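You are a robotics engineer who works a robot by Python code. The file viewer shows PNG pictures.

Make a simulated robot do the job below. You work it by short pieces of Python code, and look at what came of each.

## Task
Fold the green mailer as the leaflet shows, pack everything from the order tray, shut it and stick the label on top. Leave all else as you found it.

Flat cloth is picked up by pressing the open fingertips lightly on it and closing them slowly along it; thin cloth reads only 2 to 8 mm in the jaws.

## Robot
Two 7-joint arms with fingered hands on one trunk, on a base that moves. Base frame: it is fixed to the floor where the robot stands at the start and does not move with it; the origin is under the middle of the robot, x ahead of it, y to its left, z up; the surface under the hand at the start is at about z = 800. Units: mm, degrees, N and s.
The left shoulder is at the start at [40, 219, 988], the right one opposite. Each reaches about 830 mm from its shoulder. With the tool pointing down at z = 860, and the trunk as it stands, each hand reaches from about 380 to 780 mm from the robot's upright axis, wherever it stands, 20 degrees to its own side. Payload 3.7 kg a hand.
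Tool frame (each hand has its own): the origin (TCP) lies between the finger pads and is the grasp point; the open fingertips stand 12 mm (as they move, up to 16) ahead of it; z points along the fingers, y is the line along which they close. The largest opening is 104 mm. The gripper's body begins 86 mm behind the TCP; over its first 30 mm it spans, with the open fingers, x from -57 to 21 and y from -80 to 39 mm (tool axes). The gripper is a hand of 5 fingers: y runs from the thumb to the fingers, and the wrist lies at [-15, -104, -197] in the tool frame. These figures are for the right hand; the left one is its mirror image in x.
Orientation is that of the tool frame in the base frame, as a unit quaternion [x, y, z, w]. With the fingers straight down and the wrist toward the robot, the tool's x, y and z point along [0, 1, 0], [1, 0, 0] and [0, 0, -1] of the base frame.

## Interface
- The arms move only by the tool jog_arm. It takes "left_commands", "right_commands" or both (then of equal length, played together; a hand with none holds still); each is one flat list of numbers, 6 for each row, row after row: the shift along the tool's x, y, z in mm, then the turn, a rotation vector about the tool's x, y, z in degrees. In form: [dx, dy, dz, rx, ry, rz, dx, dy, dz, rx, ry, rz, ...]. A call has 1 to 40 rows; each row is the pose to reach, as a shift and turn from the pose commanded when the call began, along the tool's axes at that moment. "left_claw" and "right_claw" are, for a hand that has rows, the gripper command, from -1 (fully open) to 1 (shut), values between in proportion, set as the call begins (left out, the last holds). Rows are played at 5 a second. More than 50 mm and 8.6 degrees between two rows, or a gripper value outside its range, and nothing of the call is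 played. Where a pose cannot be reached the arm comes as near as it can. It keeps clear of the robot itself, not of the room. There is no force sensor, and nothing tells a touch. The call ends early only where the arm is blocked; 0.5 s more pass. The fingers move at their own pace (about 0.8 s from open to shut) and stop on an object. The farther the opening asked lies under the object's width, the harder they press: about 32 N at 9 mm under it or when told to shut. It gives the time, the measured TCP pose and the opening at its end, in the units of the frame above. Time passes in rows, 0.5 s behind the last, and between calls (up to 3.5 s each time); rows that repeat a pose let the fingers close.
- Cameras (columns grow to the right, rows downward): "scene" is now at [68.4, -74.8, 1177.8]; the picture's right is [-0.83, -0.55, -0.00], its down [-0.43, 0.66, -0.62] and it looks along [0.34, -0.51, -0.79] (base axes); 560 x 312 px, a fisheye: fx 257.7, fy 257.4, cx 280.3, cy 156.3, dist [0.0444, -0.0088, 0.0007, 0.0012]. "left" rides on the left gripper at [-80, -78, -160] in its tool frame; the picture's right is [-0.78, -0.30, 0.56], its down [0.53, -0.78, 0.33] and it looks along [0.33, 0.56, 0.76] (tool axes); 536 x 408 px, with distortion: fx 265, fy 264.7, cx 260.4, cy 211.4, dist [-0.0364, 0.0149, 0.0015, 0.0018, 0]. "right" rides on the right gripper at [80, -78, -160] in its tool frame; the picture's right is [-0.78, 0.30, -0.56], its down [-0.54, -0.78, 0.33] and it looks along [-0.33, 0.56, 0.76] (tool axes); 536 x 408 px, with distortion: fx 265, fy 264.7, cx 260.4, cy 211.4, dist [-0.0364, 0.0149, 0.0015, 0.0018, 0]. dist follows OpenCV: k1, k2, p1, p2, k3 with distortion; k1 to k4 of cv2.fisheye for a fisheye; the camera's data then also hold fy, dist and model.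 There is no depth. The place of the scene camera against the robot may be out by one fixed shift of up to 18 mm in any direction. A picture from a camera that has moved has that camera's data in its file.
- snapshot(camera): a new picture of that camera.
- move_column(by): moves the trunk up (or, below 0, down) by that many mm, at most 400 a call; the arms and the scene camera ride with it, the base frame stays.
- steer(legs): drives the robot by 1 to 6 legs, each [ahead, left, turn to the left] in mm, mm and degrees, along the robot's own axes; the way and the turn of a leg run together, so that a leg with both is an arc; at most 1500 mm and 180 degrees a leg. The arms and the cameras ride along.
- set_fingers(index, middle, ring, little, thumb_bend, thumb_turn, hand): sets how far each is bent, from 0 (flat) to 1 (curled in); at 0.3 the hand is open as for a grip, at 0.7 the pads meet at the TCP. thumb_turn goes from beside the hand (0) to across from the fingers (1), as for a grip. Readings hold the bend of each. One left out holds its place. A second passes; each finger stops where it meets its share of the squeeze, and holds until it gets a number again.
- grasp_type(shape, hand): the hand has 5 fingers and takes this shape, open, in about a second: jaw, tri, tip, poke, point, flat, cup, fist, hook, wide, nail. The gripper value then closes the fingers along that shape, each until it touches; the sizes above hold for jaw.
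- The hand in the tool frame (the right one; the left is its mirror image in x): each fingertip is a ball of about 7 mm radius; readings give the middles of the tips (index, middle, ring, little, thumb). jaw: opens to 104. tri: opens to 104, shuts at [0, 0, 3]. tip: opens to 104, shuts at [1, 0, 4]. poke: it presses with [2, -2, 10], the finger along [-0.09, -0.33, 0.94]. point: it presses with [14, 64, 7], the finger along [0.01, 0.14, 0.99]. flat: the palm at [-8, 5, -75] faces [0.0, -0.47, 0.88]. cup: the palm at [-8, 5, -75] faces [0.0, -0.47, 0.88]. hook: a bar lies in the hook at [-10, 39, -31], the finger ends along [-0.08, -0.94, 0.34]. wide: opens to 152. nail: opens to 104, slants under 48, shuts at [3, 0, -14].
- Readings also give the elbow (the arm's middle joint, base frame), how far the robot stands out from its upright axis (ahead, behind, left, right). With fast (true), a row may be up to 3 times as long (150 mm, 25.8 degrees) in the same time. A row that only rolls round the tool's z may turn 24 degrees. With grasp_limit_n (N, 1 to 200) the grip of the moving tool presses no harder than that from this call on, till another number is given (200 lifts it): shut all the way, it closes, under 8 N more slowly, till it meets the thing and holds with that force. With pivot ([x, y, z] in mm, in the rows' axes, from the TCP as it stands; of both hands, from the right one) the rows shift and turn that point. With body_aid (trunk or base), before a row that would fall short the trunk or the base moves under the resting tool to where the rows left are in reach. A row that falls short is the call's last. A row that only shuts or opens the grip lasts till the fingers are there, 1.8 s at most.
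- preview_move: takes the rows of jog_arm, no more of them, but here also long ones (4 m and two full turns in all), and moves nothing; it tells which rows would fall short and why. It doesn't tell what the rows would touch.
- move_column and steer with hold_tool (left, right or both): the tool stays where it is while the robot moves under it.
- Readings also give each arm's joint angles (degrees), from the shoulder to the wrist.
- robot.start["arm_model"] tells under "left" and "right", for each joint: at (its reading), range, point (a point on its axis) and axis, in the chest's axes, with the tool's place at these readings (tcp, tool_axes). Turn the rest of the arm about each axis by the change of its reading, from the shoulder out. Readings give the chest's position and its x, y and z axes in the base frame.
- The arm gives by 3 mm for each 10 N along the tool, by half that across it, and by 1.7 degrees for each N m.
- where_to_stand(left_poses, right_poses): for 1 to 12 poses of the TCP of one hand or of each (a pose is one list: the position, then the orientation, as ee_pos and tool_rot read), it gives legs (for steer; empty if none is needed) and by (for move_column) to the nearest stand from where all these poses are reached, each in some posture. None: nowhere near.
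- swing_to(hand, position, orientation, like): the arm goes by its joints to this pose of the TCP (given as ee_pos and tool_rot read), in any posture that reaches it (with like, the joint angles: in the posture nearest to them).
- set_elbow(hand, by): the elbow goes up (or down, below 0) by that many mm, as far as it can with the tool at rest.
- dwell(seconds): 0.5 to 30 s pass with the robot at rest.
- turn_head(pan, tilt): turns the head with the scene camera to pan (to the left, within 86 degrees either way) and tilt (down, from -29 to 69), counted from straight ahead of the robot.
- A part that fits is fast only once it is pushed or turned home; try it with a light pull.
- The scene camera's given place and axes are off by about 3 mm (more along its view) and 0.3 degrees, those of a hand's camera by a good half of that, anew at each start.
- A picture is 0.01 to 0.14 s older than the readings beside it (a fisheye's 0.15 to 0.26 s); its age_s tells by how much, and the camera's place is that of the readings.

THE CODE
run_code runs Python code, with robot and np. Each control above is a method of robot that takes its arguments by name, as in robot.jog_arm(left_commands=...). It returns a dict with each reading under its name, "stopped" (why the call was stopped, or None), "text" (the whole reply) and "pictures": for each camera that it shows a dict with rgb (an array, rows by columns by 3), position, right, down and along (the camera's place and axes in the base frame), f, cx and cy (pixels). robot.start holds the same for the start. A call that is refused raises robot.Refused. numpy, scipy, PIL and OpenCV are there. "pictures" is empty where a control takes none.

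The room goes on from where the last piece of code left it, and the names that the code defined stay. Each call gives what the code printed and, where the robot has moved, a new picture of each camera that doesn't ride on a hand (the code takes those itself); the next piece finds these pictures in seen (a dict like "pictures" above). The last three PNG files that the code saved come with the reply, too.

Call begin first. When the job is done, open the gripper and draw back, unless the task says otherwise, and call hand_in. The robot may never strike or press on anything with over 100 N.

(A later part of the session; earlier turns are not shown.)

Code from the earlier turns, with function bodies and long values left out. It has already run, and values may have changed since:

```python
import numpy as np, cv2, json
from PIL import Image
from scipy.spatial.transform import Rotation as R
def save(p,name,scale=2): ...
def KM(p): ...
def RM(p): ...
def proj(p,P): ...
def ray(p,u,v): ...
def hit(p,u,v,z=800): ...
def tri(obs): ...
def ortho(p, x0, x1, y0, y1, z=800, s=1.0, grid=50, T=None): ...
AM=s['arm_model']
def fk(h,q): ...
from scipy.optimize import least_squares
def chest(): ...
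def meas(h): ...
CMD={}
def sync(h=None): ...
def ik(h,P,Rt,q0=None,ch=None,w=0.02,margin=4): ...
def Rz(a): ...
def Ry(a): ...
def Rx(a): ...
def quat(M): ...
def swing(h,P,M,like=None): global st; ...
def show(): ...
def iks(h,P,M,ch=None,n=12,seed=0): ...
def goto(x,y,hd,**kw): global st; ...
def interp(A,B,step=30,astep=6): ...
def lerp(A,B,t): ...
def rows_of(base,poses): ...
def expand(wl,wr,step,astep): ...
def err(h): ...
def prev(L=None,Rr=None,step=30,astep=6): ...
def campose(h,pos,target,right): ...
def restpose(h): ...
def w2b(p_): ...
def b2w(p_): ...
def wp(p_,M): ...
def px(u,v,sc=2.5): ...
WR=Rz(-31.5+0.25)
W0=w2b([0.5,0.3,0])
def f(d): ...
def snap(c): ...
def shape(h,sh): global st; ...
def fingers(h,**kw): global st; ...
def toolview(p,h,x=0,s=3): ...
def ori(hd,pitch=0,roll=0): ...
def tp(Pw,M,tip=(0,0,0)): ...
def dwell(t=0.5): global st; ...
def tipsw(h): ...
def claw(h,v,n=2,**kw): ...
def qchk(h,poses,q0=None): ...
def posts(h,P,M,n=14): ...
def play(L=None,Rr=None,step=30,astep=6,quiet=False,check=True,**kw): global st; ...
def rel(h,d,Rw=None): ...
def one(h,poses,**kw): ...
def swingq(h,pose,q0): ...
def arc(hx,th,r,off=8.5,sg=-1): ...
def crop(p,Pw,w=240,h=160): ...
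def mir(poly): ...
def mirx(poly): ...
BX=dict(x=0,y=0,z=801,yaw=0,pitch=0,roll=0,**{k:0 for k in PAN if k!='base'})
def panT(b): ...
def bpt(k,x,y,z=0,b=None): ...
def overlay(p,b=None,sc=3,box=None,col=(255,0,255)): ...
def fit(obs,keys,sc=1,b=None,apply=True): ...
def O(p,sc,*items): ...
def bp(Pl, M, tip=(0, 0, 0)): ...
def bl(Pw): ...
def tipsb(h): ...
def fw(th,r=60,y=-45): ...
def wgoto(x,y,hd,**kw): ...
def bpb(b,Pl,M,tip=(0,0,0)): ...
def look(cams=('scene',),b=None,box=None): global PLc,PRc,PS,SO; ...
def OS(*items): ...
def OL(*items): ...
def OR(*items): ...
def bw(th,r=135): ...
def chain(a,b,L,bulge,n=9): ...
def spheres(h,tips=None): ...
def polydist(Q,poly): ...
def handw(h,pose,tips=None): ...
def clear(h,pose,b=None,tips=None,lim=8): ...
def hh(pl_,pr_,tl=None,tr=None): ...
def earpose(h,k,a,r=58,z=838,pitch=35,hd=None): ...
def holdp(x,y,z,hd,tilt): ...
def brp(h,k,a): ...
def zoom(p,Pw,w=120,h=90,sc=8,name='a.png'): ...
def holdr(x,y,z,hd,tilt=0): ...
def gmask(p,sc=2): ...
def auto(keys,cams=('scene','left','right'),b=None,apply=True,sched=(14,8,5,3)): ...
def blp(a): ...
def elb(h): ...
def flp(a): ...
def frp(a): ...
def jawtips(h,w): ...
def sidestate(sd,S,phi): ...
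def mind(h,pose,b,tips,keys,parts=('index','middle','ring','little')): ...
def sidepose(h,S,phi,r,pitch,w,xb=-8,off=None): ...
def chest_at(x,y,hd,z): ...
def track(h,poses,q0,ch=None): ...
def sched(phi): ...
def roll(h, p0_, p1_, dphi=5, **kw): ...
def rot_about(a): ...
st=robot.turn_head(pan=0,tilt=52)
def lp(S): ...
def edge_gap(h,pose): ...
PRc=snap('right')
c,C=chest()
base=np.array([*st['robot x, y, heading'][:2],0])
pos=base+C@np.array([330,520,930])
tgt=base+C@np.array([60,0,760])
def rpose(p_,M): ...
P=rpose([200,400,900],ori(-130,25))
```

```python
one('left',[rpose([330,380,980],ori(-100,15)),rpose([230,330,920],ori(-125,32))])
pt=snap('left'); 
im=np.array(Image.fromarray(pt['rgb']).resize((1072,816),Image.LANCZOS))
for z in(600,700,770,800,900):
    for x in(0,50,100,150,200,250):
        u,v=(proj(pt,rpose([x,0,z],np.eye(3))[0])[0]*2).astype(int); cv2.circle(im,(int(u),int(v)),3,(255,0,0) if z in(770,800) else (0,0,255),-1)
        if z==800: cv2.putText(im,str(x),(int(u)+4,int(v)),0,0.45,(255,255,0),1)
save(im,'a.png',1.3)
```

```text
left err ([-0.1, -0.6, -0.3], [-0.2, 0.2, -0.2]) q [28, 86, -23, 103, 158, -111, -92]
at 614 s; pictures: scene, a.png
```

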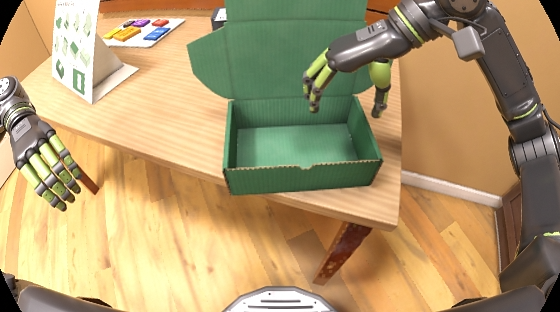

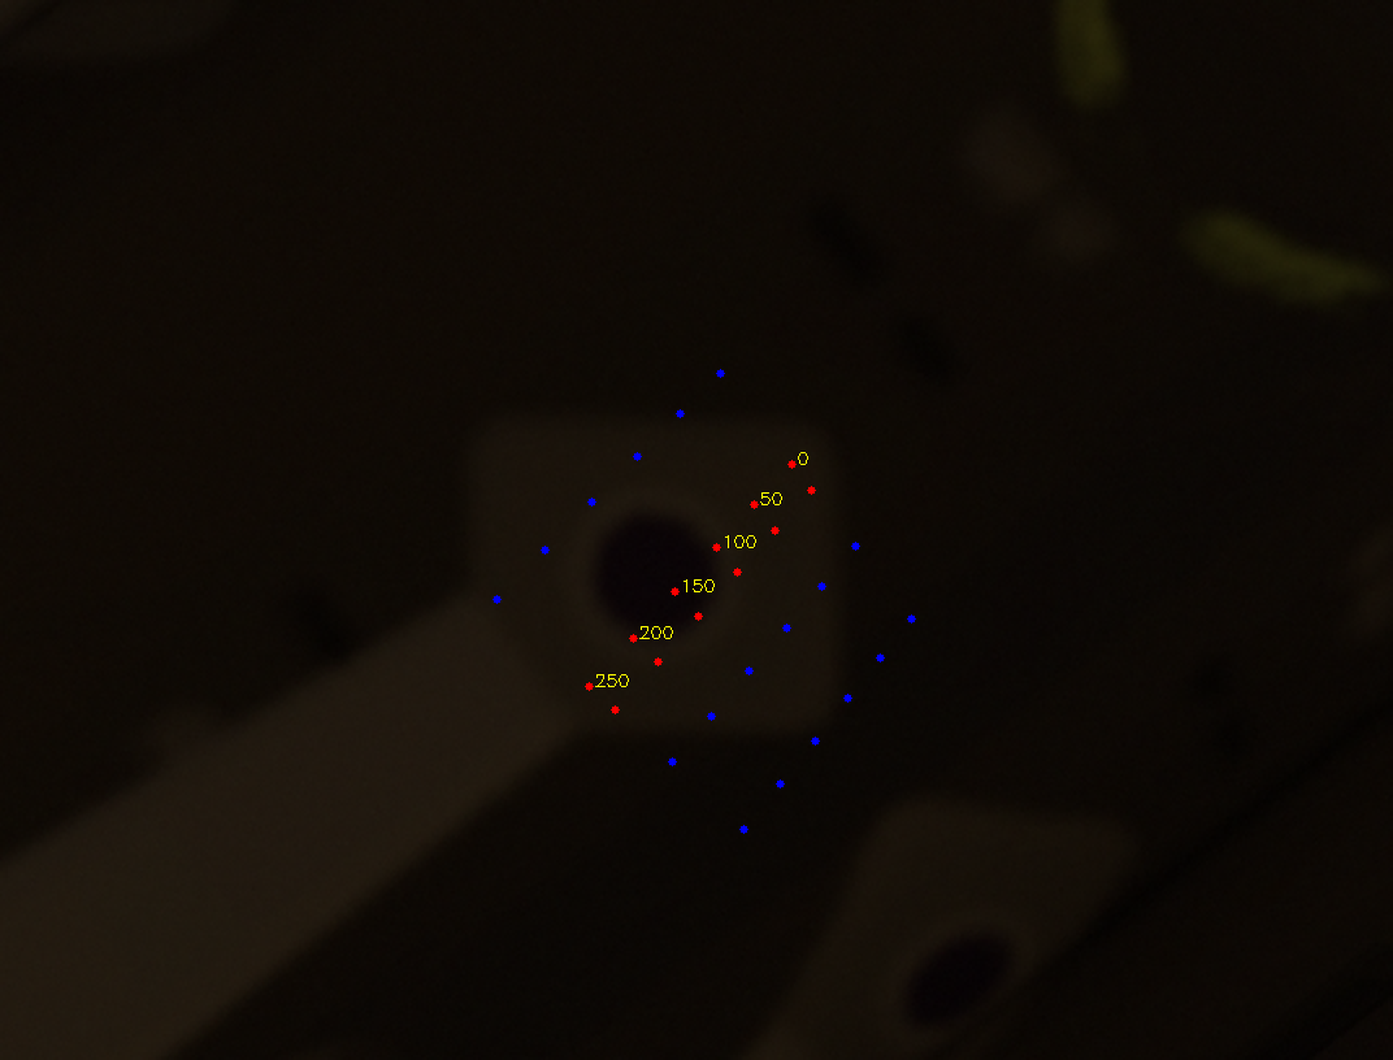

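```python
one('left',[rpose([330,380,980],ori(-100,15))])
def bodypic(h='left'):
    pt=snap(h); im=np.array(Image.fromarray(pt['rgb']).resize((1072,816),Image.LANCZOS))
    for z in(600,700,770,800,900):
        for x in(0,50,100,150,200,250):
            u,v=(proj(pt,rpose([x,0,z],np.eye(3))[0])[0]*2).astype(int); cv2.circle(im,(int(u),int(v)),3,(255,0,0) if z in(770,800) else (0,0,255),-1)
            if z==800: cv2.putText(im,str(x),(int(u)+4,int(v)),0,0.45,(255,255,0),1)
    save(im,'a.png',1.3); return pt
st=robot.set_elbow(hand='left',by=120); sync('left')
one('left',[rpose([300,330,960],ori(-112,12))])
pt=bodypic()
```

```text
left err ([-0.2, -0.9, 0.4], [-0.2, 0.0, 0.1]) q [54, 74, -20, 87, 136, -115, -65]
left err ([-0.6, 0.4, -0.1], [0.2, 0.3, 0.0]) q [144, 80, -131, 100, 150, -100, -84]
at 620 s; pictures: scene, a.png
```

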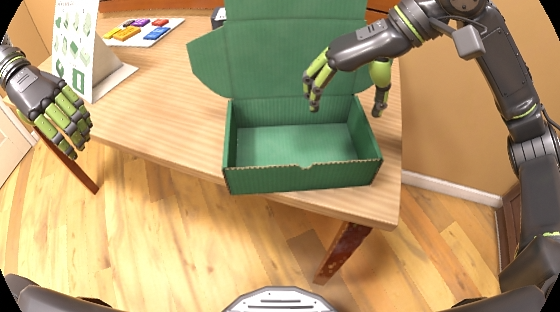

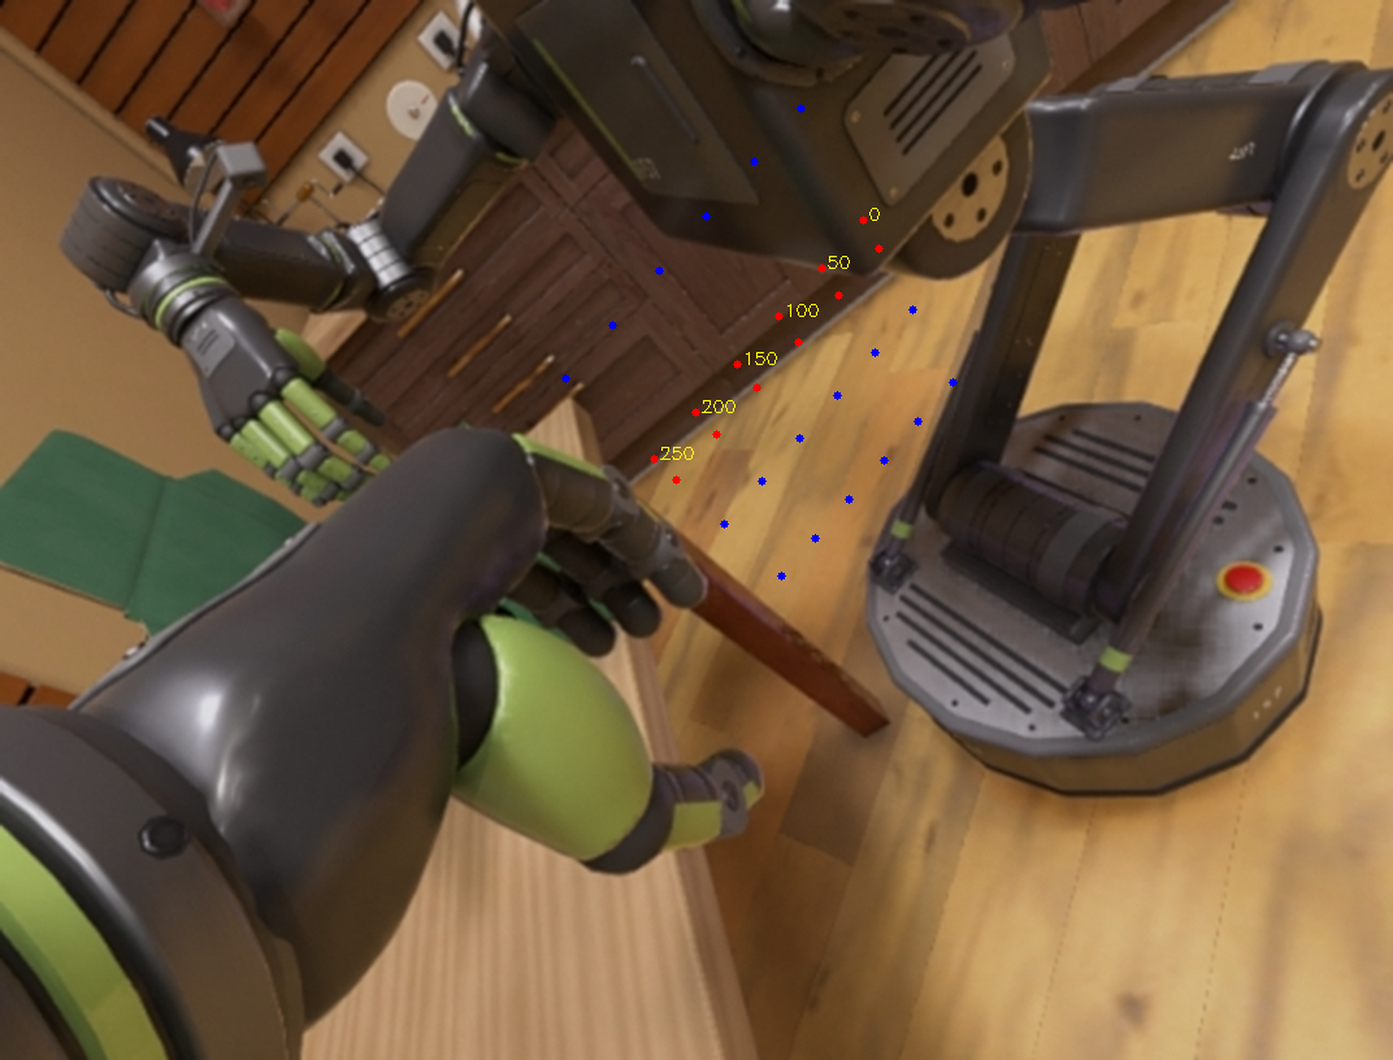

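```python
swingq('left',bp([-40,300,990],ori(-80,10)),[61,56,-25,112,113,-91,-25])
G=np.array([-8,124.5,850])
def two(b,z,dy=0): return [bpb(b,[-8,124.5+dy,z],ori(-90))],[bpb(b,[-8,-124.5-dy,z],ori(90))]
play(*two(BX,925),left_claw=0.1,right_claw=0.1)
play(*two(BX,850),step=15)
play([CMD['left']]*5,[CMD['right']]*5,left_claw=1,right_claw=1,grasp_limit_n=12,quiet=True)
BT=dict(BX,x=15,y=-70,yaw=7)
L_,R_=[],[]
for t in np.linspace(0,1,10)[1:]:
    b={k:BX[k]+(BT[k]-BX[k])*t for k in('x','y','yaw')}; a_,b_=two(b,852); L_+=a_;R_+=b_
play(L_,R_,step=10,astep=3)
play([CMD['left']]*4,[CMD['right']]*4,left_claw=0.1,right_claw=0.1,grasp_limit_n=200,quiet=True)
BX.update(x=15,y=-70,yaw=7)
play(*two(BX,930))
play([bp([-100,260,1020],ori(-60,10))],[bp([-100,-260,1020],ori(60,10))])
auto(['x','y','yaw','B'])
look(('scene',))
```

```text
left swung ([0.5, -0.5, -0.4], [0.0, -0.1, 0.0]) [54, 71, -17, 113, 122, -90, -29]
left err ([-0.2, -0.5, -0.5], [0.1, 0.1, -0.3]) q [69, 37, -43, 112, 97, -92, -16]
right err ([-0.7, -1.2, 0.2], [0.0, 0.1, 0.0]) q [71, 45, -44, 103, 107, -95, -36]
left err ([0.5, 0.3, -0.0], [0.1, 0.1, -0.2]) q [59, 40, -46, 114, 90, -85, -21]
right err ([0.1, -0.5, 0.2], [0.0, 0.1, 0.0]) q [60, 47, -45, 106, 102, -89, -42]
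left err ([-1.0, -1.7, -0.8], [0.2, 0.3, -0.5]) q [70, 26, -48, 75, 97, -100, -61]
right err ([1.7, -2.2, -1.6], [0.1, 0.1, 0.3]) q [60, 48, -46, 114, 89, -80, -15]
left err ([-0.2, -0.2, 0.9], [0.3, 0.2, 0.0]) q [80, 25, -49, 72, 103, -104, -56]
right err ([1.5, -1.6, 0.2], [0.0, 0.0, 0.0]) q [71, 45, -43, 111, 96, -89, -10]
left err ([2.1, -1.0, -0.0], [-0.0, 0.2, -0.0]) q [78, 53, -34, 86, 113, -100, -36]
right err ([-1.1, -0.9, 0.6], [-0.2, 0.1, -0.1]) q [68, 89, -20, 136, 116, -76, 14]
{'x': 16.9, 'y': -73.4, 'yaw': 7.5, 'B': 89.5} n [310, 330, 273] rms 1.08
at 640 s; pictures: scene, a.png
```

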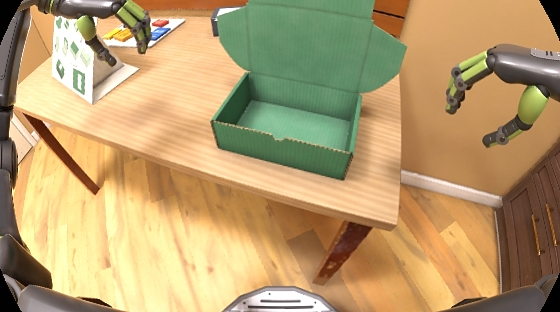

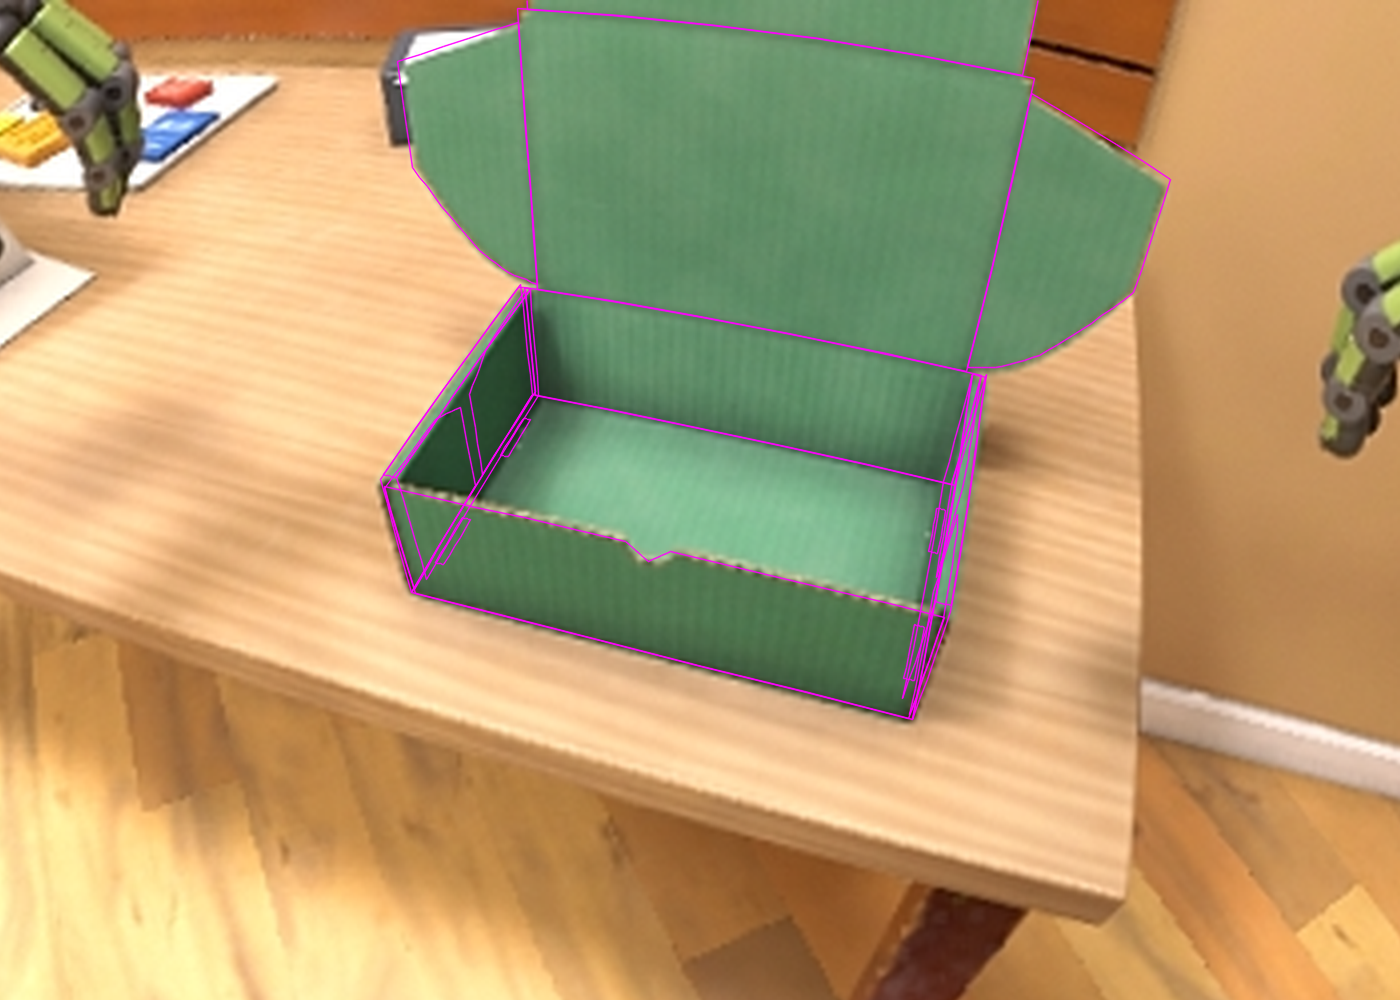

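```python
st=robot.move_column(by=200); sync()
play([rpose([420,330,1220],ori(-30,15))],[rpose([420,-330,1220],ori(30,15))],left_claw=-1,right_claw=-1)
wgoto(-480,-150,7)
wgoto(-430,420,7)
st=robot.turn_head(pan=20,tilt=38)
show(); pT=snap('scene'); save(pT,'a.png',2.5)
```

```text
left err ([-1.6, -0.2, 0.5], [-0.3, -0.3, -0.1]) q [63, 85, -28, 114, 102, -71, 2]
right err ([-0.0, -0.6, -1.4], [-0.0, 0.0, -0.1]) q [66, 84, -31, 114, 101, -71, 3]
base [-221.4, -216.0, -24.7] None
W [-483. -154.    0.] 6.6
base [115.0, 240.3, -24.2] None
W [-432.  411.    0.] 7.1
left [637.1, 370.5, 1220.7] [0.943, 0.305, 0.041, 0.128] w 94.8 q [63.3, 85.0, -27.7, 114.2, 102.3, -70.7, 1.9] elb [406.5, 696.5, 1219.1]
right [370.0, -231.2, 1219.2] [0.664, 0.736, 0.096, 0.087] w 95.9 q [66.4, 83.8, -31.0, 114.4, 101.0, -71.2, 3.0] elb [-24.3, -283.0, 1217.3]
t 653.2 base [115.0, 240.3, -24.2] chest [117.0, 241.7, 1219.7] stopped None
at 653 s; pictures: scene, a.png
```

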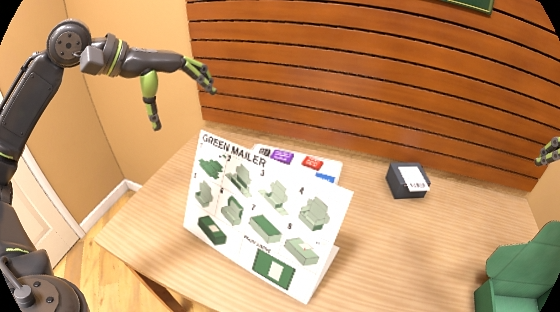

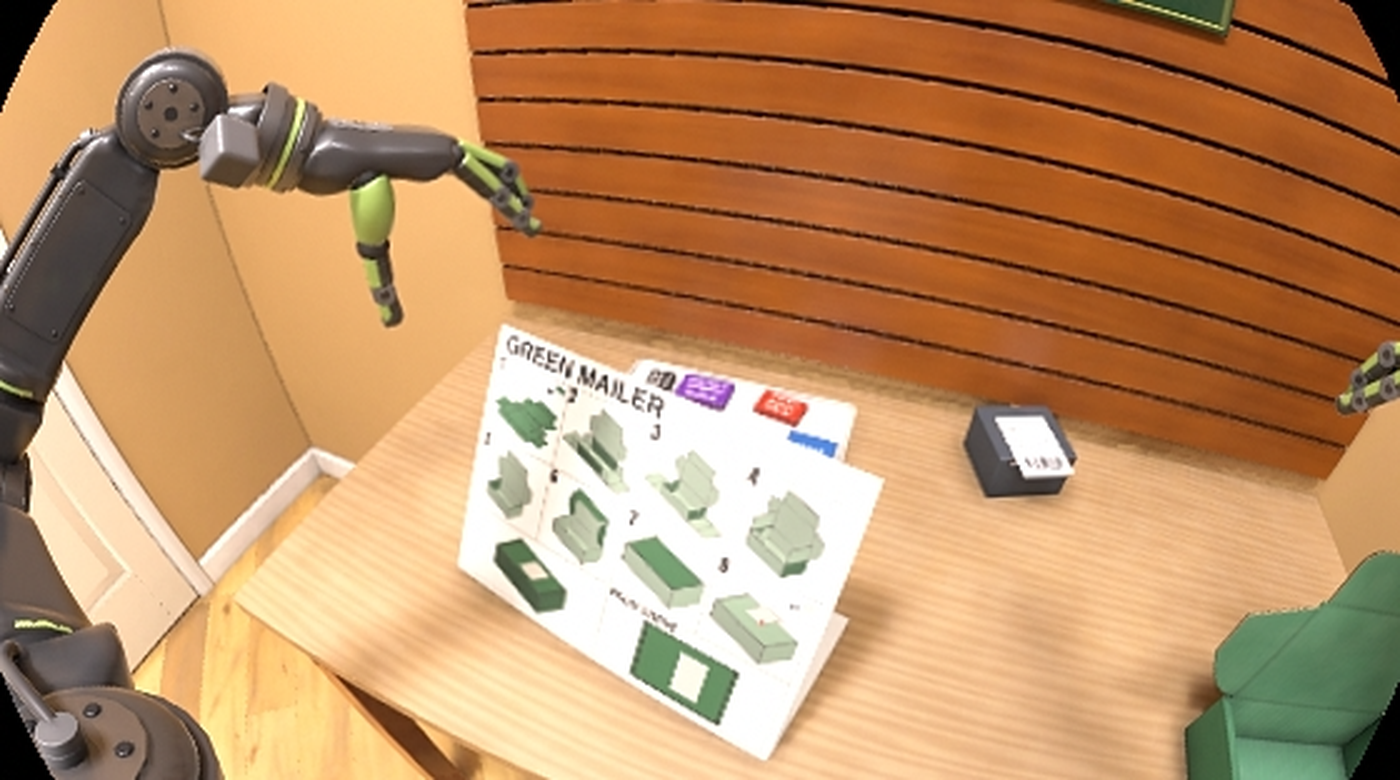

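```python
show()
import inspect
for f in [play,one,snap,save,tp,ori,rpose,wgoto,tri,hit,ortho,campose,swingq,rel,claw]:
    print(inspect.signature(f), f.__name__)
pS=snap('scene');pL=snap('left');pR=snap('right')
save(pS,'s',2);save(pL,'l',2);save(pR,'r',2)
```

```text
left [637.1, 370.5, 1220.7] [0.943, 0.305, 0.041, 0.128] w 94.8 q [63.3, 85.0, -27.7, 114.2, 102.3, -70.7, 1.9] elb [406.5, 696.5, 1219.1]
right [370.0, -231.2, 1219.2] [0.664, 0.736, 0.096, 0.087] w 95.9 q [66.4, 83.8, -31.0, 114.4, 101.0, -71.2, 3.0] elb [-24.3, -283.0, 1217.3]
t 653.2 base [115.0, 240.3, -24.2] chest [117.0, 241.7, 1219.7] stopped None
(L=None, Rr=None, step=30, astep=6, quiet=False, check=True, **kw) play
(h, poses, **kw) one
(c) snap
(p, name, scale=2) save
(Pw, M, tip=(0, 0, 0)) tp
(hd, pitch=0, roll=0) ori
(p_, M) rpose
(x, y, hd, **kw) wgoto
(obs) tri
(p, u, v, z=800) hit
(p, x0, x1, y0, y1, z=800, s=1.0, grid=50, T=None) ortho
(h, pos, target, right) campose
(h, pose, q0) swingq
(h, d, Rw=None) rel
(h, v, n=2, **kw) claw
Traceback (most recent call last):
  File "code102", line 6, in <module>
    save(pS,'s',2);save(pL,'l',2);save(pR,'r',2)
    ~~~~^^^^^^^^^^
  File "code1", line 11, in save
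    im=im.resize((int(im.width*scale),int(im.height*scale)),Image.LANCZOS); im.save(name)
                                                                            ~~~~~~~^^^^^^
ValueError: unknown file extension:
at 655 s; pictures: none, as the robot has not moved
```

```python
save(pS,'s.png',2);save(pL,'l.png',2);save(pR,'r.png',2)
```

```text
at 655 s; pictures: s.png, l.png, r.png
```

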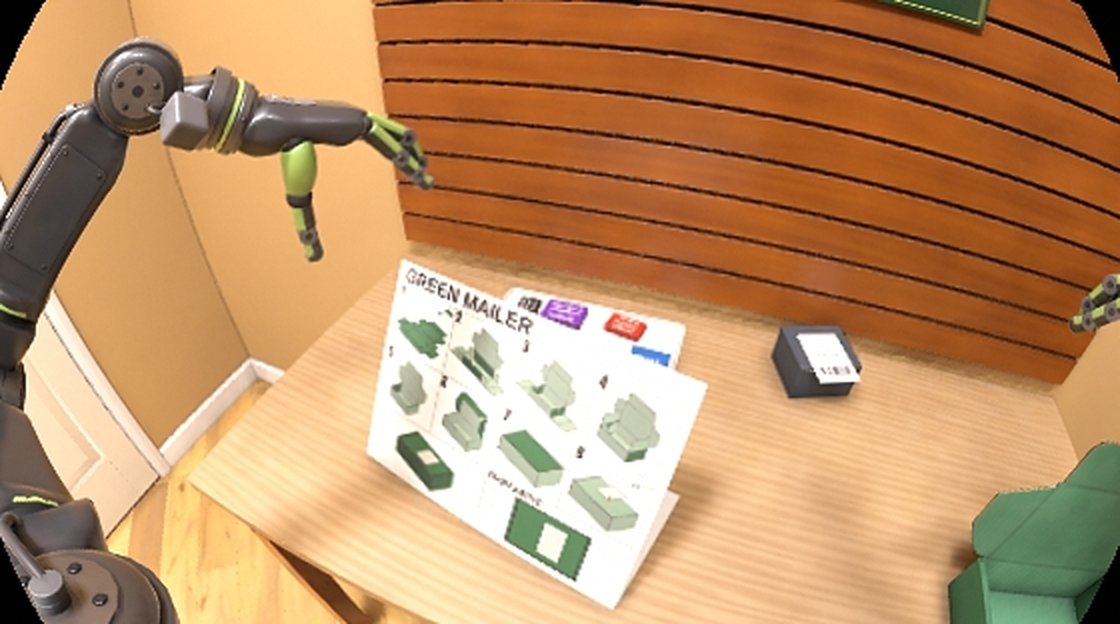

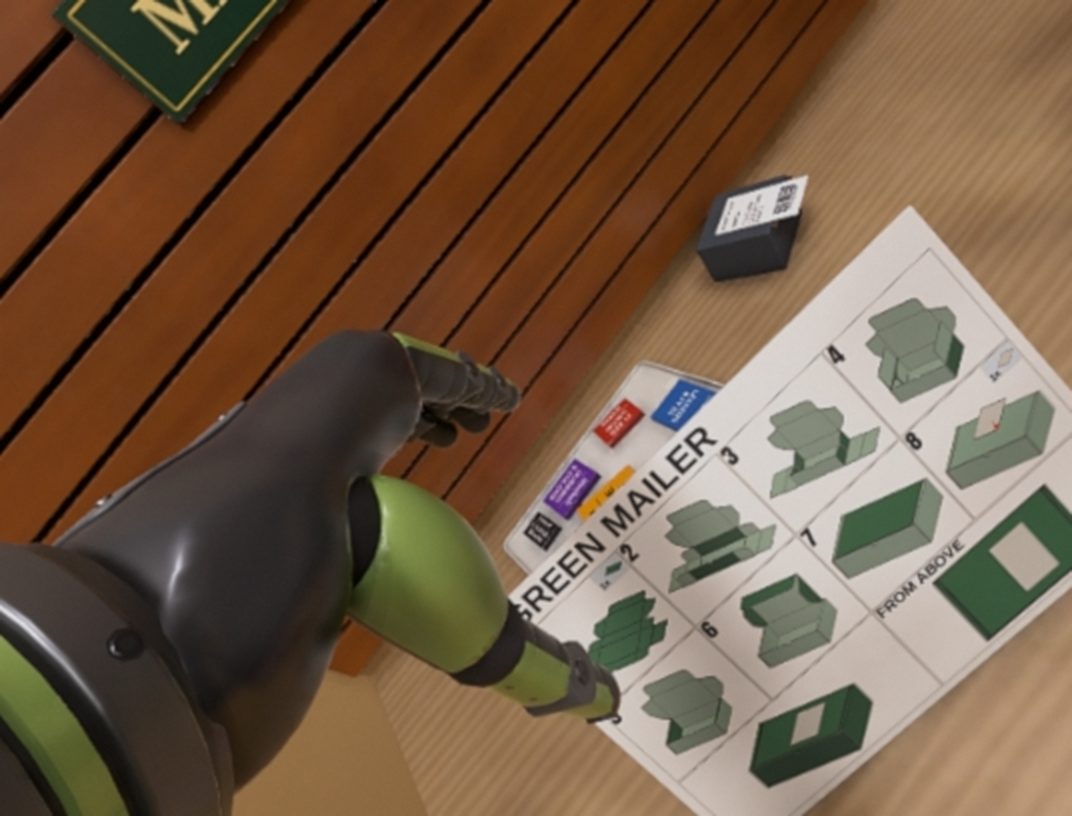

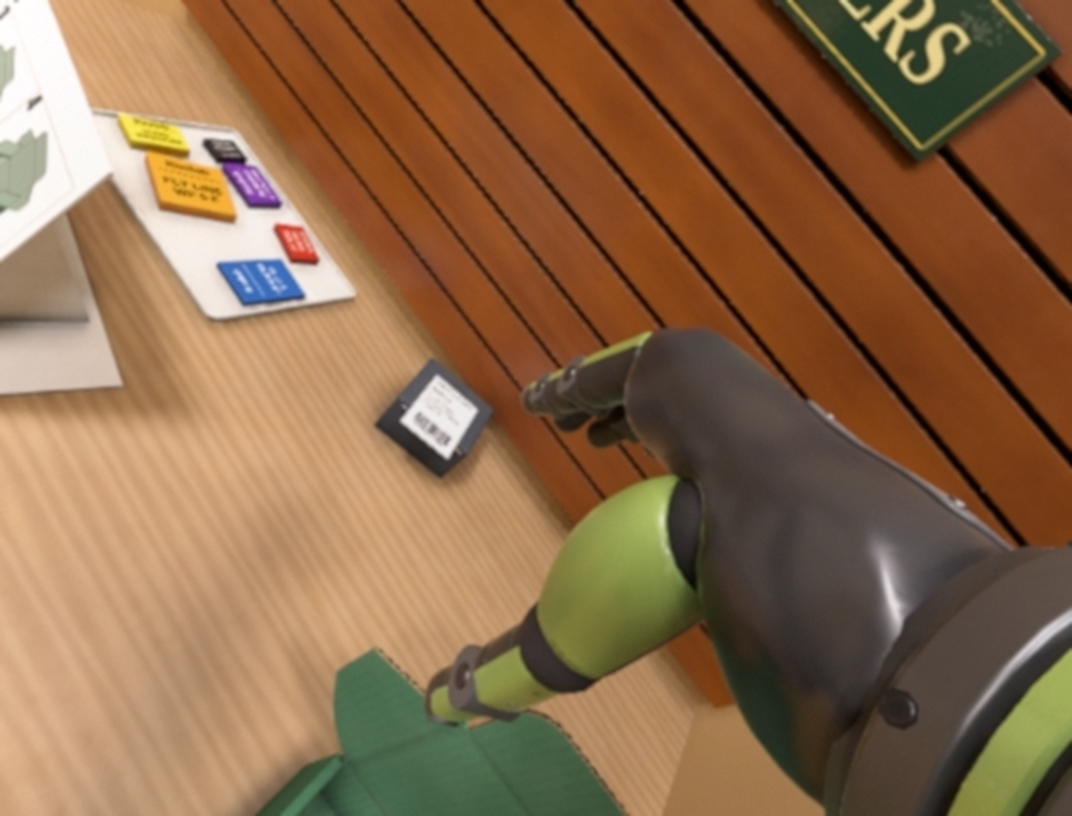

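```python
a=ortho(pR,100,600,450,1100,815,1.6,50,(W0,WR)); b_=ortho(pL,100,600,450,1100,815,1.6,50,(W0,WR))
from PIL import Image
Image.fromarray(np.vstack([a,b_])).save('o.png')
print(b2w(pR['position']),b2w(pL['position']))
```

```text
[-109.98445859  134.35443716 1353.1       ] [-191.0070936   767.13033163 1355.5       ]
at 655 s; pictures: o.png
```

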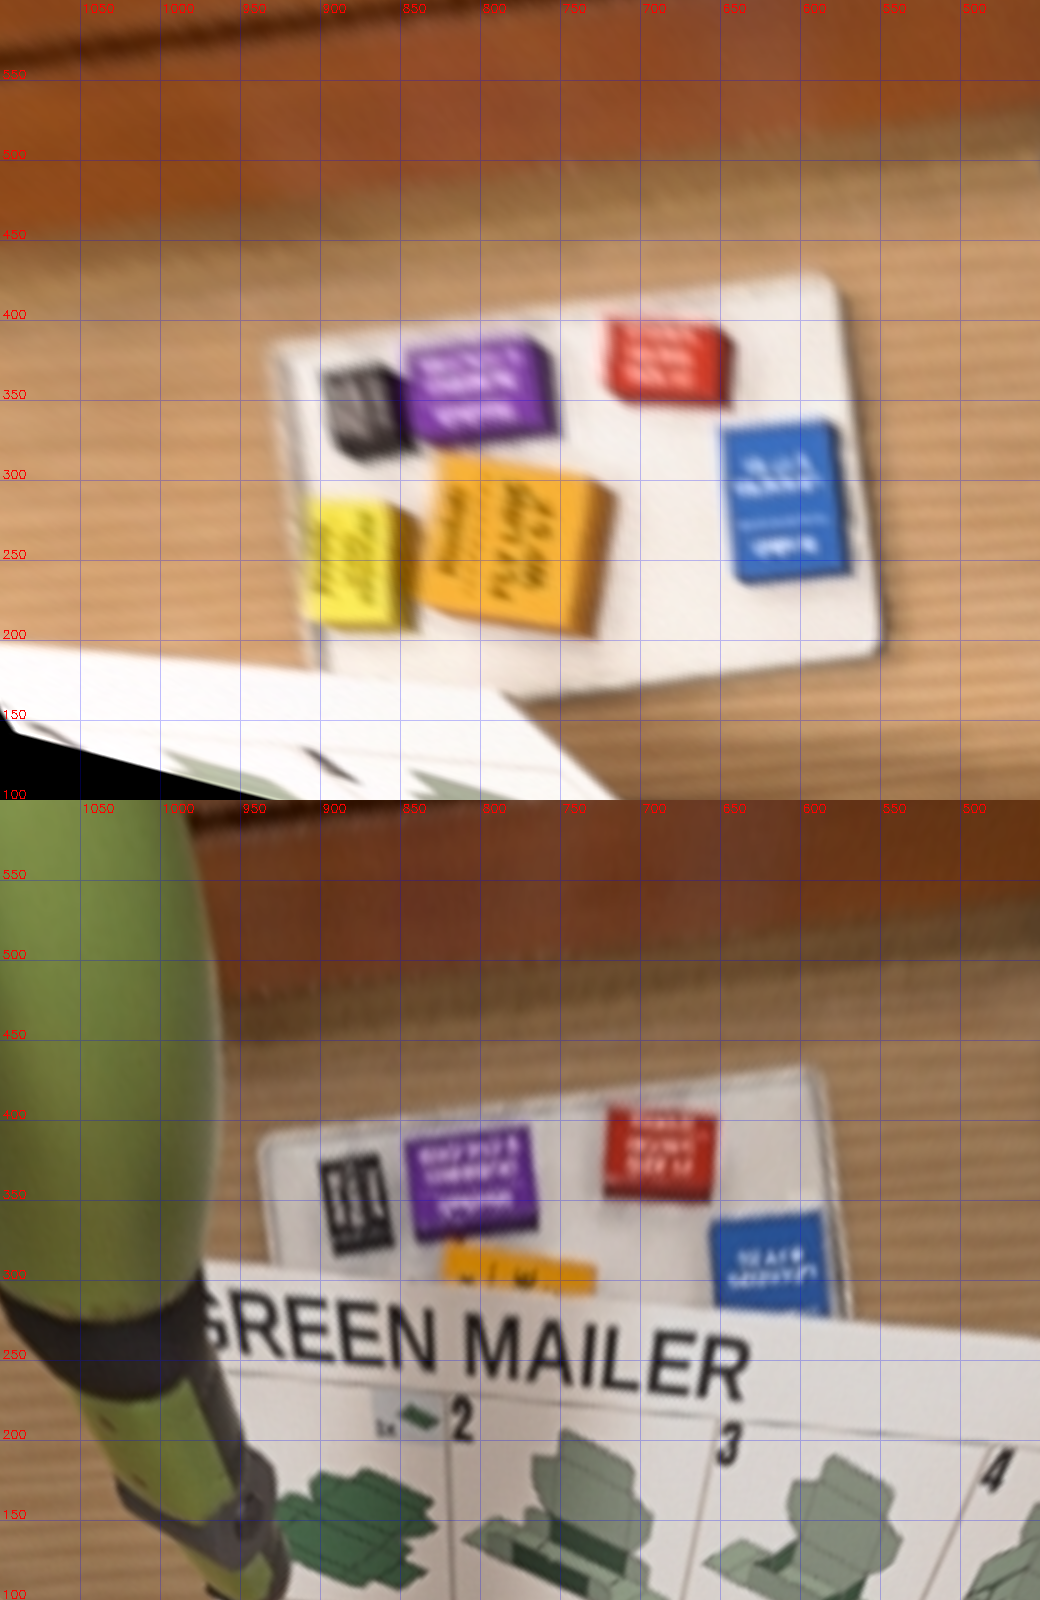

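```python
def T2(obs):
    X,e=tri([(p,*px(u,v,2)) for p,u,v in obs]); return b2w(X).round(),np.round(e,1)
print('top right',T2([(pR,110,178),(pL,910,207),(pS,706,384)]))
print('foot rear right',T2([(pR,122,385),(pS,678,495)]), b2w(hit(pR,*px(122,385,2),802)).round())
print('support bottom right',b2w(hit(pR,*px(87,320,2),802)).round())
print('top left',b2w(hit(pS,*px(403,260,2),1062)).round())
print('bottom',b2w(hit(pS,*px(615,607,2),802)).round(),b2w(hit(pS,*px(368,455,2),802)).round())
q=st['left_joint angles']; p_,r_,pts=fk('left',q); c,C=chest()
for i,x in enumerate(pts): print(i,np.round(x),b2w(c+C@x).round())
print(AM['left']['range']); print(p_)
print({k:v for k,v in st.items() if k not in('pictures','text')})
```

```text
top right (array([  42.,  487., 1060.]), array([3.1, 3. , 1.3]))
foot rear right (array([ 84., 487., 795.]), array([0.6, 0.6])) [ 81. 482. 802.]
support bottom right [ 77. 567. 802.]
top left [  81.  907. 1062.]
bottom [-106.  501.  802.] [-71. 918. 802.]
0 [ 39. 153.   0.] [-411.  569. 1220.]
1 [ 39. 221.   0.] [-419.  637. 1220.]
2 [ 47. 316.  -4.] [-424.  732. 1216.]
3 [ 80. 537.  -1.] [-418.  955. 1218.]
4 [155. 513.  54.] [-341.  941. 1274.]
5 [296. 424. 163.] [-190.  871. 1383.]
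6 [333. 402. 130.] [-150.  854. 1350.]
[[-66.0, 170.0], [-23.0, 147.0], [-147.0, 147.0], [2.0, 144.0], [-164.0, 164.0], [-115.0, 115.0], [-172.0, 172.0]]
[421.04177574 334.20115093   1.77439253]
{'stopped': None, 't': 653.2, 'left_ee_pos': [637.1, 370.5, 1220.7], 'left_tool_rot': [0.943, 0.305, 0.041, 0.128], 'left_width': 94.8, 'left_shape': 'jaw', 'left_bend': [0.3, 0.3, 0.3, 0.31, 0.35, 0.97], 'left_fingertips': [[-5.9, 58.9, 2.3], [11.4, 59.4, 3.5], [26.8, 59.4, -0.8], [42.7, 57.7, -19.4], [-1.3, -60.2, 1.1]], 'left_joint angles': [63.3, 85.0, -27.7, 114.2, 102.3, -70.7, 1.9], 'left_elbow': [406.5, 696.5, 1219.1], 'right_ee_pos': [370.0, -231.2, 1219.2], 'right_tool_rot': [0.664, 0.736, 0.096, 0.087], 'right_width': 95.9, 'right_shape': 'jaw', 'right_bend': [0.31, 0.3, 0.3, 0.3, 0.35, 0.97], 'right_fingertips': [[5.4, 56.7, 2.8], [-10.7, 59.7, 3.9], [-27.7, 58.6, -0.8], [-43.0, 57.3, -19.0], [0.5, -59.5, 0.9]], 'right_joint angles': [66.4, 83.8, -31.0, 114.4, 101.0, -71.2, 3.0], 'right_elbow': [-24.3, -283.0, 1217.3], 'trunk travel left (down, up)': [-458.0, 14.0], 'robot x, y, heading': [115.0, 240.3, -24.2], 'stands out': [501.0, 300.0, 601.0, 601.0], 'chest position': [117.0, 241.7, 1219.7], 'chest axes': [[0.9127, -0.4087, -0.001], [0.4087, 0.9127, 0.0], [0.0009, -0.0004, 1.0]], 'head pan, tilt': [20.0, 38.0]}
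at 655 s; pictures: none, as the robot has not moved
```

```python
from scipy.spatial import ConvexHull
LEAF=np.array([[-106,501,798],[-71,918,798],[81,907,1062],[42,487,1062],[86,484,798],[124,903,798]],float)
LH=ConvexHull(LEAF)
def hulld(Q,V=LEAF,H=LH):
    # exact-ish distance via dense surface samples
    return None
def surf(V,H,st_=12):
    out=[]
    for s in H.simplices:
        a,b,c=V[s]; n=int(max(np.linalg.norm(a-b),np.linalg.norm(a-c),np.linalg.norm(b-c))/st_)+1
        for i in range(n+1):
            for j in range(n+1-i): out.append(a+(b-a)*i/n+(c-a)*j/n)
    return np.array(out)
from scipy.spatial import cKDTree
LT=cKDTree(surf(LEAF,LH))
def leafd(Q):
    d=LT.query(Q)[0]; ins=(Q@LH.equations[:,:3].T+LH.equations[:,3]).max(1)<0
    return np.where(ins,-d,d)
def armsph(h,q,ch=None,tips=None):
    c,C=ch or chest(); p_,r_,pts=fk(h,q); U,_,V=np.linalg.svd(r_); r_=U@V
    pts=np.array([b2w(c+C@x) for x in pts]); P=[];rr=[];nm=[]
    for a,b,rad,n_ in[(1,3,60,'upper'),(3,5,55,'fore')]:
        for t in np.linspace(0,1,9): P.append(pts[a]+(pts[b]-pts[a])*t); rr.append(rad); nm.append(n_)
    Q,r2,n2=handw(h,(c+C@p_,C@r_),tips)
    return np.vstack([P,Q]),np.r_[rr,r2],nm+list(n2)
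def aclear(h,q,ch=None,tips=None):
    Q,r_,nm=armsph(h,q,ch,tips); d=leafd(Q)-r_; i=d.argmin()
    w=(583-0.123*Q[:,1]-Q[:,0])*0.9925-r_; j=w.argmin()
    return ('leaf',nm[i],round(d[i])),('wall',nm[j],round(w[j]))
print(aclear('left',st['left_joint angles']))
ITEMS={'blue':(285,610),'red':(380,685),'purple':(360,805),'black':(350,877),'orange':(260,780),'yellow':(245,880)}
q0=[65,85,-28,90,100,-70,0]
for base in [(-350,560,-25),(-350,450,-40),(-370,700,-20),(-330,380,-50)]:
    ch=chest_at(*base,1220); print(base)
    for k,(x,y) in ITEMS.items():
        for hd in (7,):
            q,e=ik('left',*tp([x,y,820],ori(hd,0)),q0=q0,ch=ch); print('  ',k,hd,q.round(),round(e,1),aclear('left',q,ch))
```

```text
(('leaf', 'middleT', 177), ('wall', 'littleT', 463))
(-350, 560, -25)
   blue 7 [ 39.  42. -51.  88.  20. -75.  71.] 0.0 (('leaf', 'fore', -57), ('wall', 'middle', 149))
   red 7 [ 47.  43. -50.  64.  30. -58.  55.] 0.0 (('leaf', 'fore', -49), ('wall', 'middle', 46))
   purple 7 [ 36.  58. -43.  71.  39. -51.  48.] 0.0 (('leaf', 'fore', -42), ('wall', 'middle', 51))
   black 7 [ 30.  65. -42.  69.  48. -43.  42.] 0.0 (('leaf', 'fore', -29), ('wall', 'middle', 52))
   orange 7 [ 18.  67. -38.  99.  29. -58.  69.] 0.0 (('leaf', 'fore', -58), ('wall', 'middle', 153))
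   yellow 7 [ 19.  85. -54.  97.  35. -38.  76.] 0.1 (('leaf', 'fore', -43), ('wall', 'middle', 156))
(-350, 450, -40)
   blue 7 [ 20.  84. -56. 103.  30. -52.  95.] 0.1 (('leaf', 'fore', 6), ('wall', 'middle', 149))
   red 7 [ 20.  80. -48.  76.  48. -38.  66.] 0.0 (('leaf', 'fore', 18), ('wall', 'middle', 46))
   purple 7 [ 25.  91. -72.  70.  68. -16.  56.] 0.1 (('leaf', 'fore', 33), ('wall', 'middle', 51))
   black 7 [ 26.  92. -81.  60. 131.  -9.  -4.] 0.1 (('leaf', 'fore', 26), ('wall', 'middle', 52))
   orange 7 [  86.  107. -128.   98.   32.  -28.   82.] 0.1 (('leaf', 'fore', -25), ('wall', 'middle', 153))
   yellow 7 [ 21. 105. -94.  86. 131.  12.   2.] 0.0 (('leaf', 'fore', -21), ('wall', 'middle', 156))
(-370, 700, -20)
   blue 7 [ 58.  13. -66.  56.  20. -71.  73.] 0.0 (('leaf', 'fore', -48), ('wall', 'middle', 149))
   red 7 [ 67.   9. -71.  23.  36. -49.  55.] 0.1 (('leaf', 'fore', -28), ('wall', 'middle', 46))
   purple 7 [ 53.  33. -56.  56.  29. -58.  53.] 0.0 (('leaf', 'fore', -38), ('wall', 'middle', 51))
   black 7 [ 48.  42. -51.  63.  32. -56.  49.] 0.0 (('leaf', 'fore', -2), ('wall', 'middle', 52))
   orange 7 [ 41.  39. -52.  86.  20. -73.  67.] 0.0 (('leaf', 'fore', -60), ('wall', 'middle', 154))
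   yellow 7 [ 30.  53. -44.  94.  25. -66.  64.] 0.0 (('leaf', 'fore', -29), ('wall', 'middle', 156))
(-330, 380, -50)
   blue 7 [  96.  116. -134.  108.   25.  -42.   89.] 0.1 (('leaf', 'fore', 0), ('wall', 'middle', 149))
   red 7 [  71.  102. -120.   79.   49.  -17.   78.] 0.1 (('leaf', 'fore', 66), ('wall', 'middle', 46))
   purple 7 [ 11.  98. -96.  63.  77.  16.  72.] 0.1 (('leaf', 'fore', 76), ('wall', 'middle', 51))
   black 7 [ -5.  91. -99.  45.  75.  32.  89.] 0.1 (('leaf', 'fore', 59), ('wall', 'middle', 52))
   orange 7 [ 112.  143. -124.   91.   58.  -36.   22.] 0.0 (('leaf', 'fore', -42), ('wall', 'middle', 154))
   yellow 7 [  50.  108. -143.   72.   87.   28.   54.] 0.1 (('leaf', 'fore', -10), ('wall', 'middle', 156))
at 655 s; pictures: none, as the robot has not moved
```

```python
def swivels(h,pose,ch,q0,zs=np.arange(1100,1480,40)):
    c,C=ch; P,Rt=pose; Pc=C.T@(P-c); Rc=C.T@Rt; rg=np.array(AM[h]['range']); lo=rg[:,0]+6;hi=rg[:,1]-6
    q=np.clip(np.array(q0,float),lo+.1,hi-.1); out=[]
    for z in zs:
        def f(q):
            p,r_,pts=fk(h,q); U,_,V=np.linalg.svd(Rc.T@r_)
            return np.r_[p-Pc,np.degrees(R.from_matrix(U@V).as_rotvec())*3,0.03*(pts[3][2]+c[2]-z),0.003*(q-qq)]
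        qq=q.copy(); o=least_squares(f,q,bounds=(lo,hi),max_nfev=40); q=o.x
        e=np.linalg.norm(o.fun[:6])
        if e<1.0: out.append((aclear(h,q,ch)[0][2],round(np.minimum(q-rg[:,0],rg[:,1]-q).min()),round(fk(h,q)[2][3][2]+c[2]),q.round().astype(int).tolist()))
    return out
import time; t0=time.time()
q0=[65,60,-55,90,90,-70,-20]
for base in [(-350,560,-25),(-370,700,-20),(-370,700,7)]:
    ch=chest_at(*base,1225); print(base)
    for k in ('blue','black','orange','yellow'):
        x,y=ITEMS[k]
        for hd in (7,97,-83):
            o=swivels('left',tp([x,y,820],ori(hd,0)),ch,q0,np.arange(1150,1480,80))
            o=[a for a in o if a[1]>=8]
            print('  ',k,hd,max(o) if o else None)
print(time.time()-t0)
```

```text
(-350, 560, -25)
   blue 7 (2, 44, 1150, [72, 47, -103, 87, 36, -61, 96])
   blue 97 (29, 23, 1149, [78, 14, -121, 34, 90, -92, 145])
   blue -83 (18, 33, 1149, [71, 48, -100, 60, 131, -43, -71])
   black 7 (-9, 66, 1150, [53, 70, -78, 68, 55, -35, 52])
   black 97 (17, 21, 1138, [73, 36, -117, 23, 84, -78, 118])
   black -83 None
   orange 7 (-41, 46, 1150, [46, 73, -76, 98, 31, -52, 82])
   orange 97 (14, 20, 1150, [72, 48, -100, 69, 66, -95, 149])
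   orange -83 (-7, 32, 1149, [57, 67, -83, 62, 132, -54, -87])
   yellow 7 (-41, 37, 1202, [71, 85, -110, 96, 33, -35, 84])
   yellow 97 (-6, 23, 1150, [63, 62, -91, 75, 59, -92, 142])
   yellow -83 (26, 27, 1149, [47, 72, -74, 52, 137, -63, -101])
(-370, 700, -20)
   blue 7 (-7, 35, 1150, [77, 12, -112, 55, 52, -57, 93])
   blue 97 None
   blue -83 (-10, 14, 1125, [73, 9, -111, 16, 147, -52, -77])
   black 7 (17, 46, 1150, [72, 46, -101, 62, 51, -42, 69])
   black 97 None
   black -83 None
   orange 7 (-31, 43, 1150, [73, 44, -104, 86, 37, -59, 93])
   orange 97 (5, 23, 1149, [78, 10, -124, 32, 91, -90, 142])
   orange -83 (20, 29, 1149, [73, 44, -103, 55, 135, -45, -76])
   yellow 7 (-23, 51, 1150, [65, 60, -95, 93, 33, -54, 86])
   yellow 97 (1, 21, 1150, [75, 33, -107, 57, 71, -94, 147])
   yellow -83 (54, 30, 1149, [68, 56, -96, 58, 134, -51, -84])
(-370, 700, 7)
   blue 7 None
   blue 97 None
   blue -83 None
   black 7 None
   black 97 None
   black -83 None
   orange 7 (-49, 23, 1149, [78, 0, -116, 49, 57, -45, 75])
   orange 97 None
   orange -83 None
   yellow 7 (-40, 37, 1150, [77, 18, -110, 63, 49, -44, 73])
   yellow 97 None
   yellow -83 None
4.35964560508728
at 655 s; pictures: none, as the robot has not moved
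```

```python
ch=chest_at(-370,700,-20,1225)
for k in ('black','orange'):
  x,y=ITEMS[k]
  for a in swivels('left',tp([x,y,820],ori(7,0)),ch,q0,np.arange(1100,1480,30)): print(k,a)
def posts2(h,pose,ch,n=40):
    out=[]
    for q in iks(h,*pose,ch=ch,n=n):
        rg=np.array(AM[h]['range']); mg=np.minimum(q-rg[:,0],rg[:,1]-q).min(); c,C=ch
        out.append((aclear(h,q,ch)[0][2],round(mg),b2w(c+C@fk(h,q)[2][3]).round().tolist(),q.round().astype(int).tolist()))
    return sorted(out,reverse=True)
for a in posts2('left',tp([260,780,820],ori(7,0)),ch)[:10]: print(a)
```

```text
black (7, 60, 1100, [56, 45, -70, 62, 40, -50, 57])
black (13, 58, 1130, [66, 47, -89, 62, 47, -45, 64])
black (19, 39, 1160, [75, 46, -108, 62, 53, -40, 71])
black (26, 20, 1190, [85, 42, -127, 62, 60, -33, 79])
black (31, 6, 1210, [90, 38, -141, 62, 65, -27, 85])
black (31, 6, 1210, [90, 38, -141, 62, 65, -27, 85])
black (31, 6, 1210, [90, 38, -141, 62, 65, -27, 85])
black (31, 6, 1210, [90, 38, -141, 62, 65, -27, 85])
black (31, 6, 1210, [90, 38, -141, 62, 65, -27, 85])
black (32, 6, 1210, [90, 38, -141, 62, 65, -27, 85])
black (32, 6, 1210, [90, 38, -141, 62, 65, -27, 85])
black (32, 6, 1210, [90, 38, -141, 62, 65, -27, 85])
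black (32, 6, 1210, [90, 38, -141, 62, 65, -27, 85])
orange (-61, 49, 1100, [58, 45, -80, 86, 30, -66, 82])
orange (-41, 52, 1130, [67, 45, -95, 86, 34, -62, 89])
orange (-25, 38, 1160, [76, 44, -109, 86, 38, -58, 96])
orange (-14, 25, 1190, [84, 41, -122, 86, 41, -53, 103])
orange (-4, 11, 1220, [92, 36, -136, 86, 45, -47, 111])
orange (-1, 6, 1231, [95, 34, -141, 86, 46, -45, 114])
orange (0, 6, 1231, [95, 34, -141, 86, 46, -45, 114])
orange (0, 6, 1231, [95, 34, -141, 86, 46, -45, 114])
orange (0, 6, 1231, [95, 34, -141, 86, 46, -45, 114])
orange (0, 6, 1231, [95, 34, -141, 86, 46, -45, 114])
orange (0, 6, 1231, [95, 34, -141, 86, 46, -45, 114])
orange (0, 6, 1231, [95, 34, -141, 86, 46, -45, 114])
orange (0, 6, 1231, [95, 34, -141, 86, 46, -45, 114])
(-9, 17, [48.0, 980.0, 1206.0], [89, 38, -130, 86, 43, -50, 107])
(-10, 19, [47.0, 982.0, 1203.0], [88, 39, -128, 86, 43, -50, 106])
(-22, 22, [34.0, 1005.0, 1165.0], [77, 43, -111, 86, -142, 57, -83])
(-28, 41, [31.0, 1010.0, 1155.0], [75, 44, -106, 86, 37, -58, 94])
(-35, 20, [25.0, 1014.0, 1142.0], [71, 45, -100, 86, -144, 60, -88])
(-58, 45, [-18.0, 1017.0, 1056.0], [45, 41, -60, 86, 23, -70, 72])
(-58, 44, [-20.0, 1016.0, 1052.0], [44, 41, -59, 86, 23, -71, 71])
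(-59, 46, [-13.0, 1019.0, 1065.0], [47, 42, -64, 86, 25, -69, 74])
(-59, 43, [-30.0, 1010.0, 1035.0], [40, 39, -51, 86, 19, -72, 67])
(-59, 41, [-42.0, 1001.0, 1017.0], [36, 36, -44, 86, 16, -74, 62])
at 655 s; pictures: none, as the robot has not moved
```

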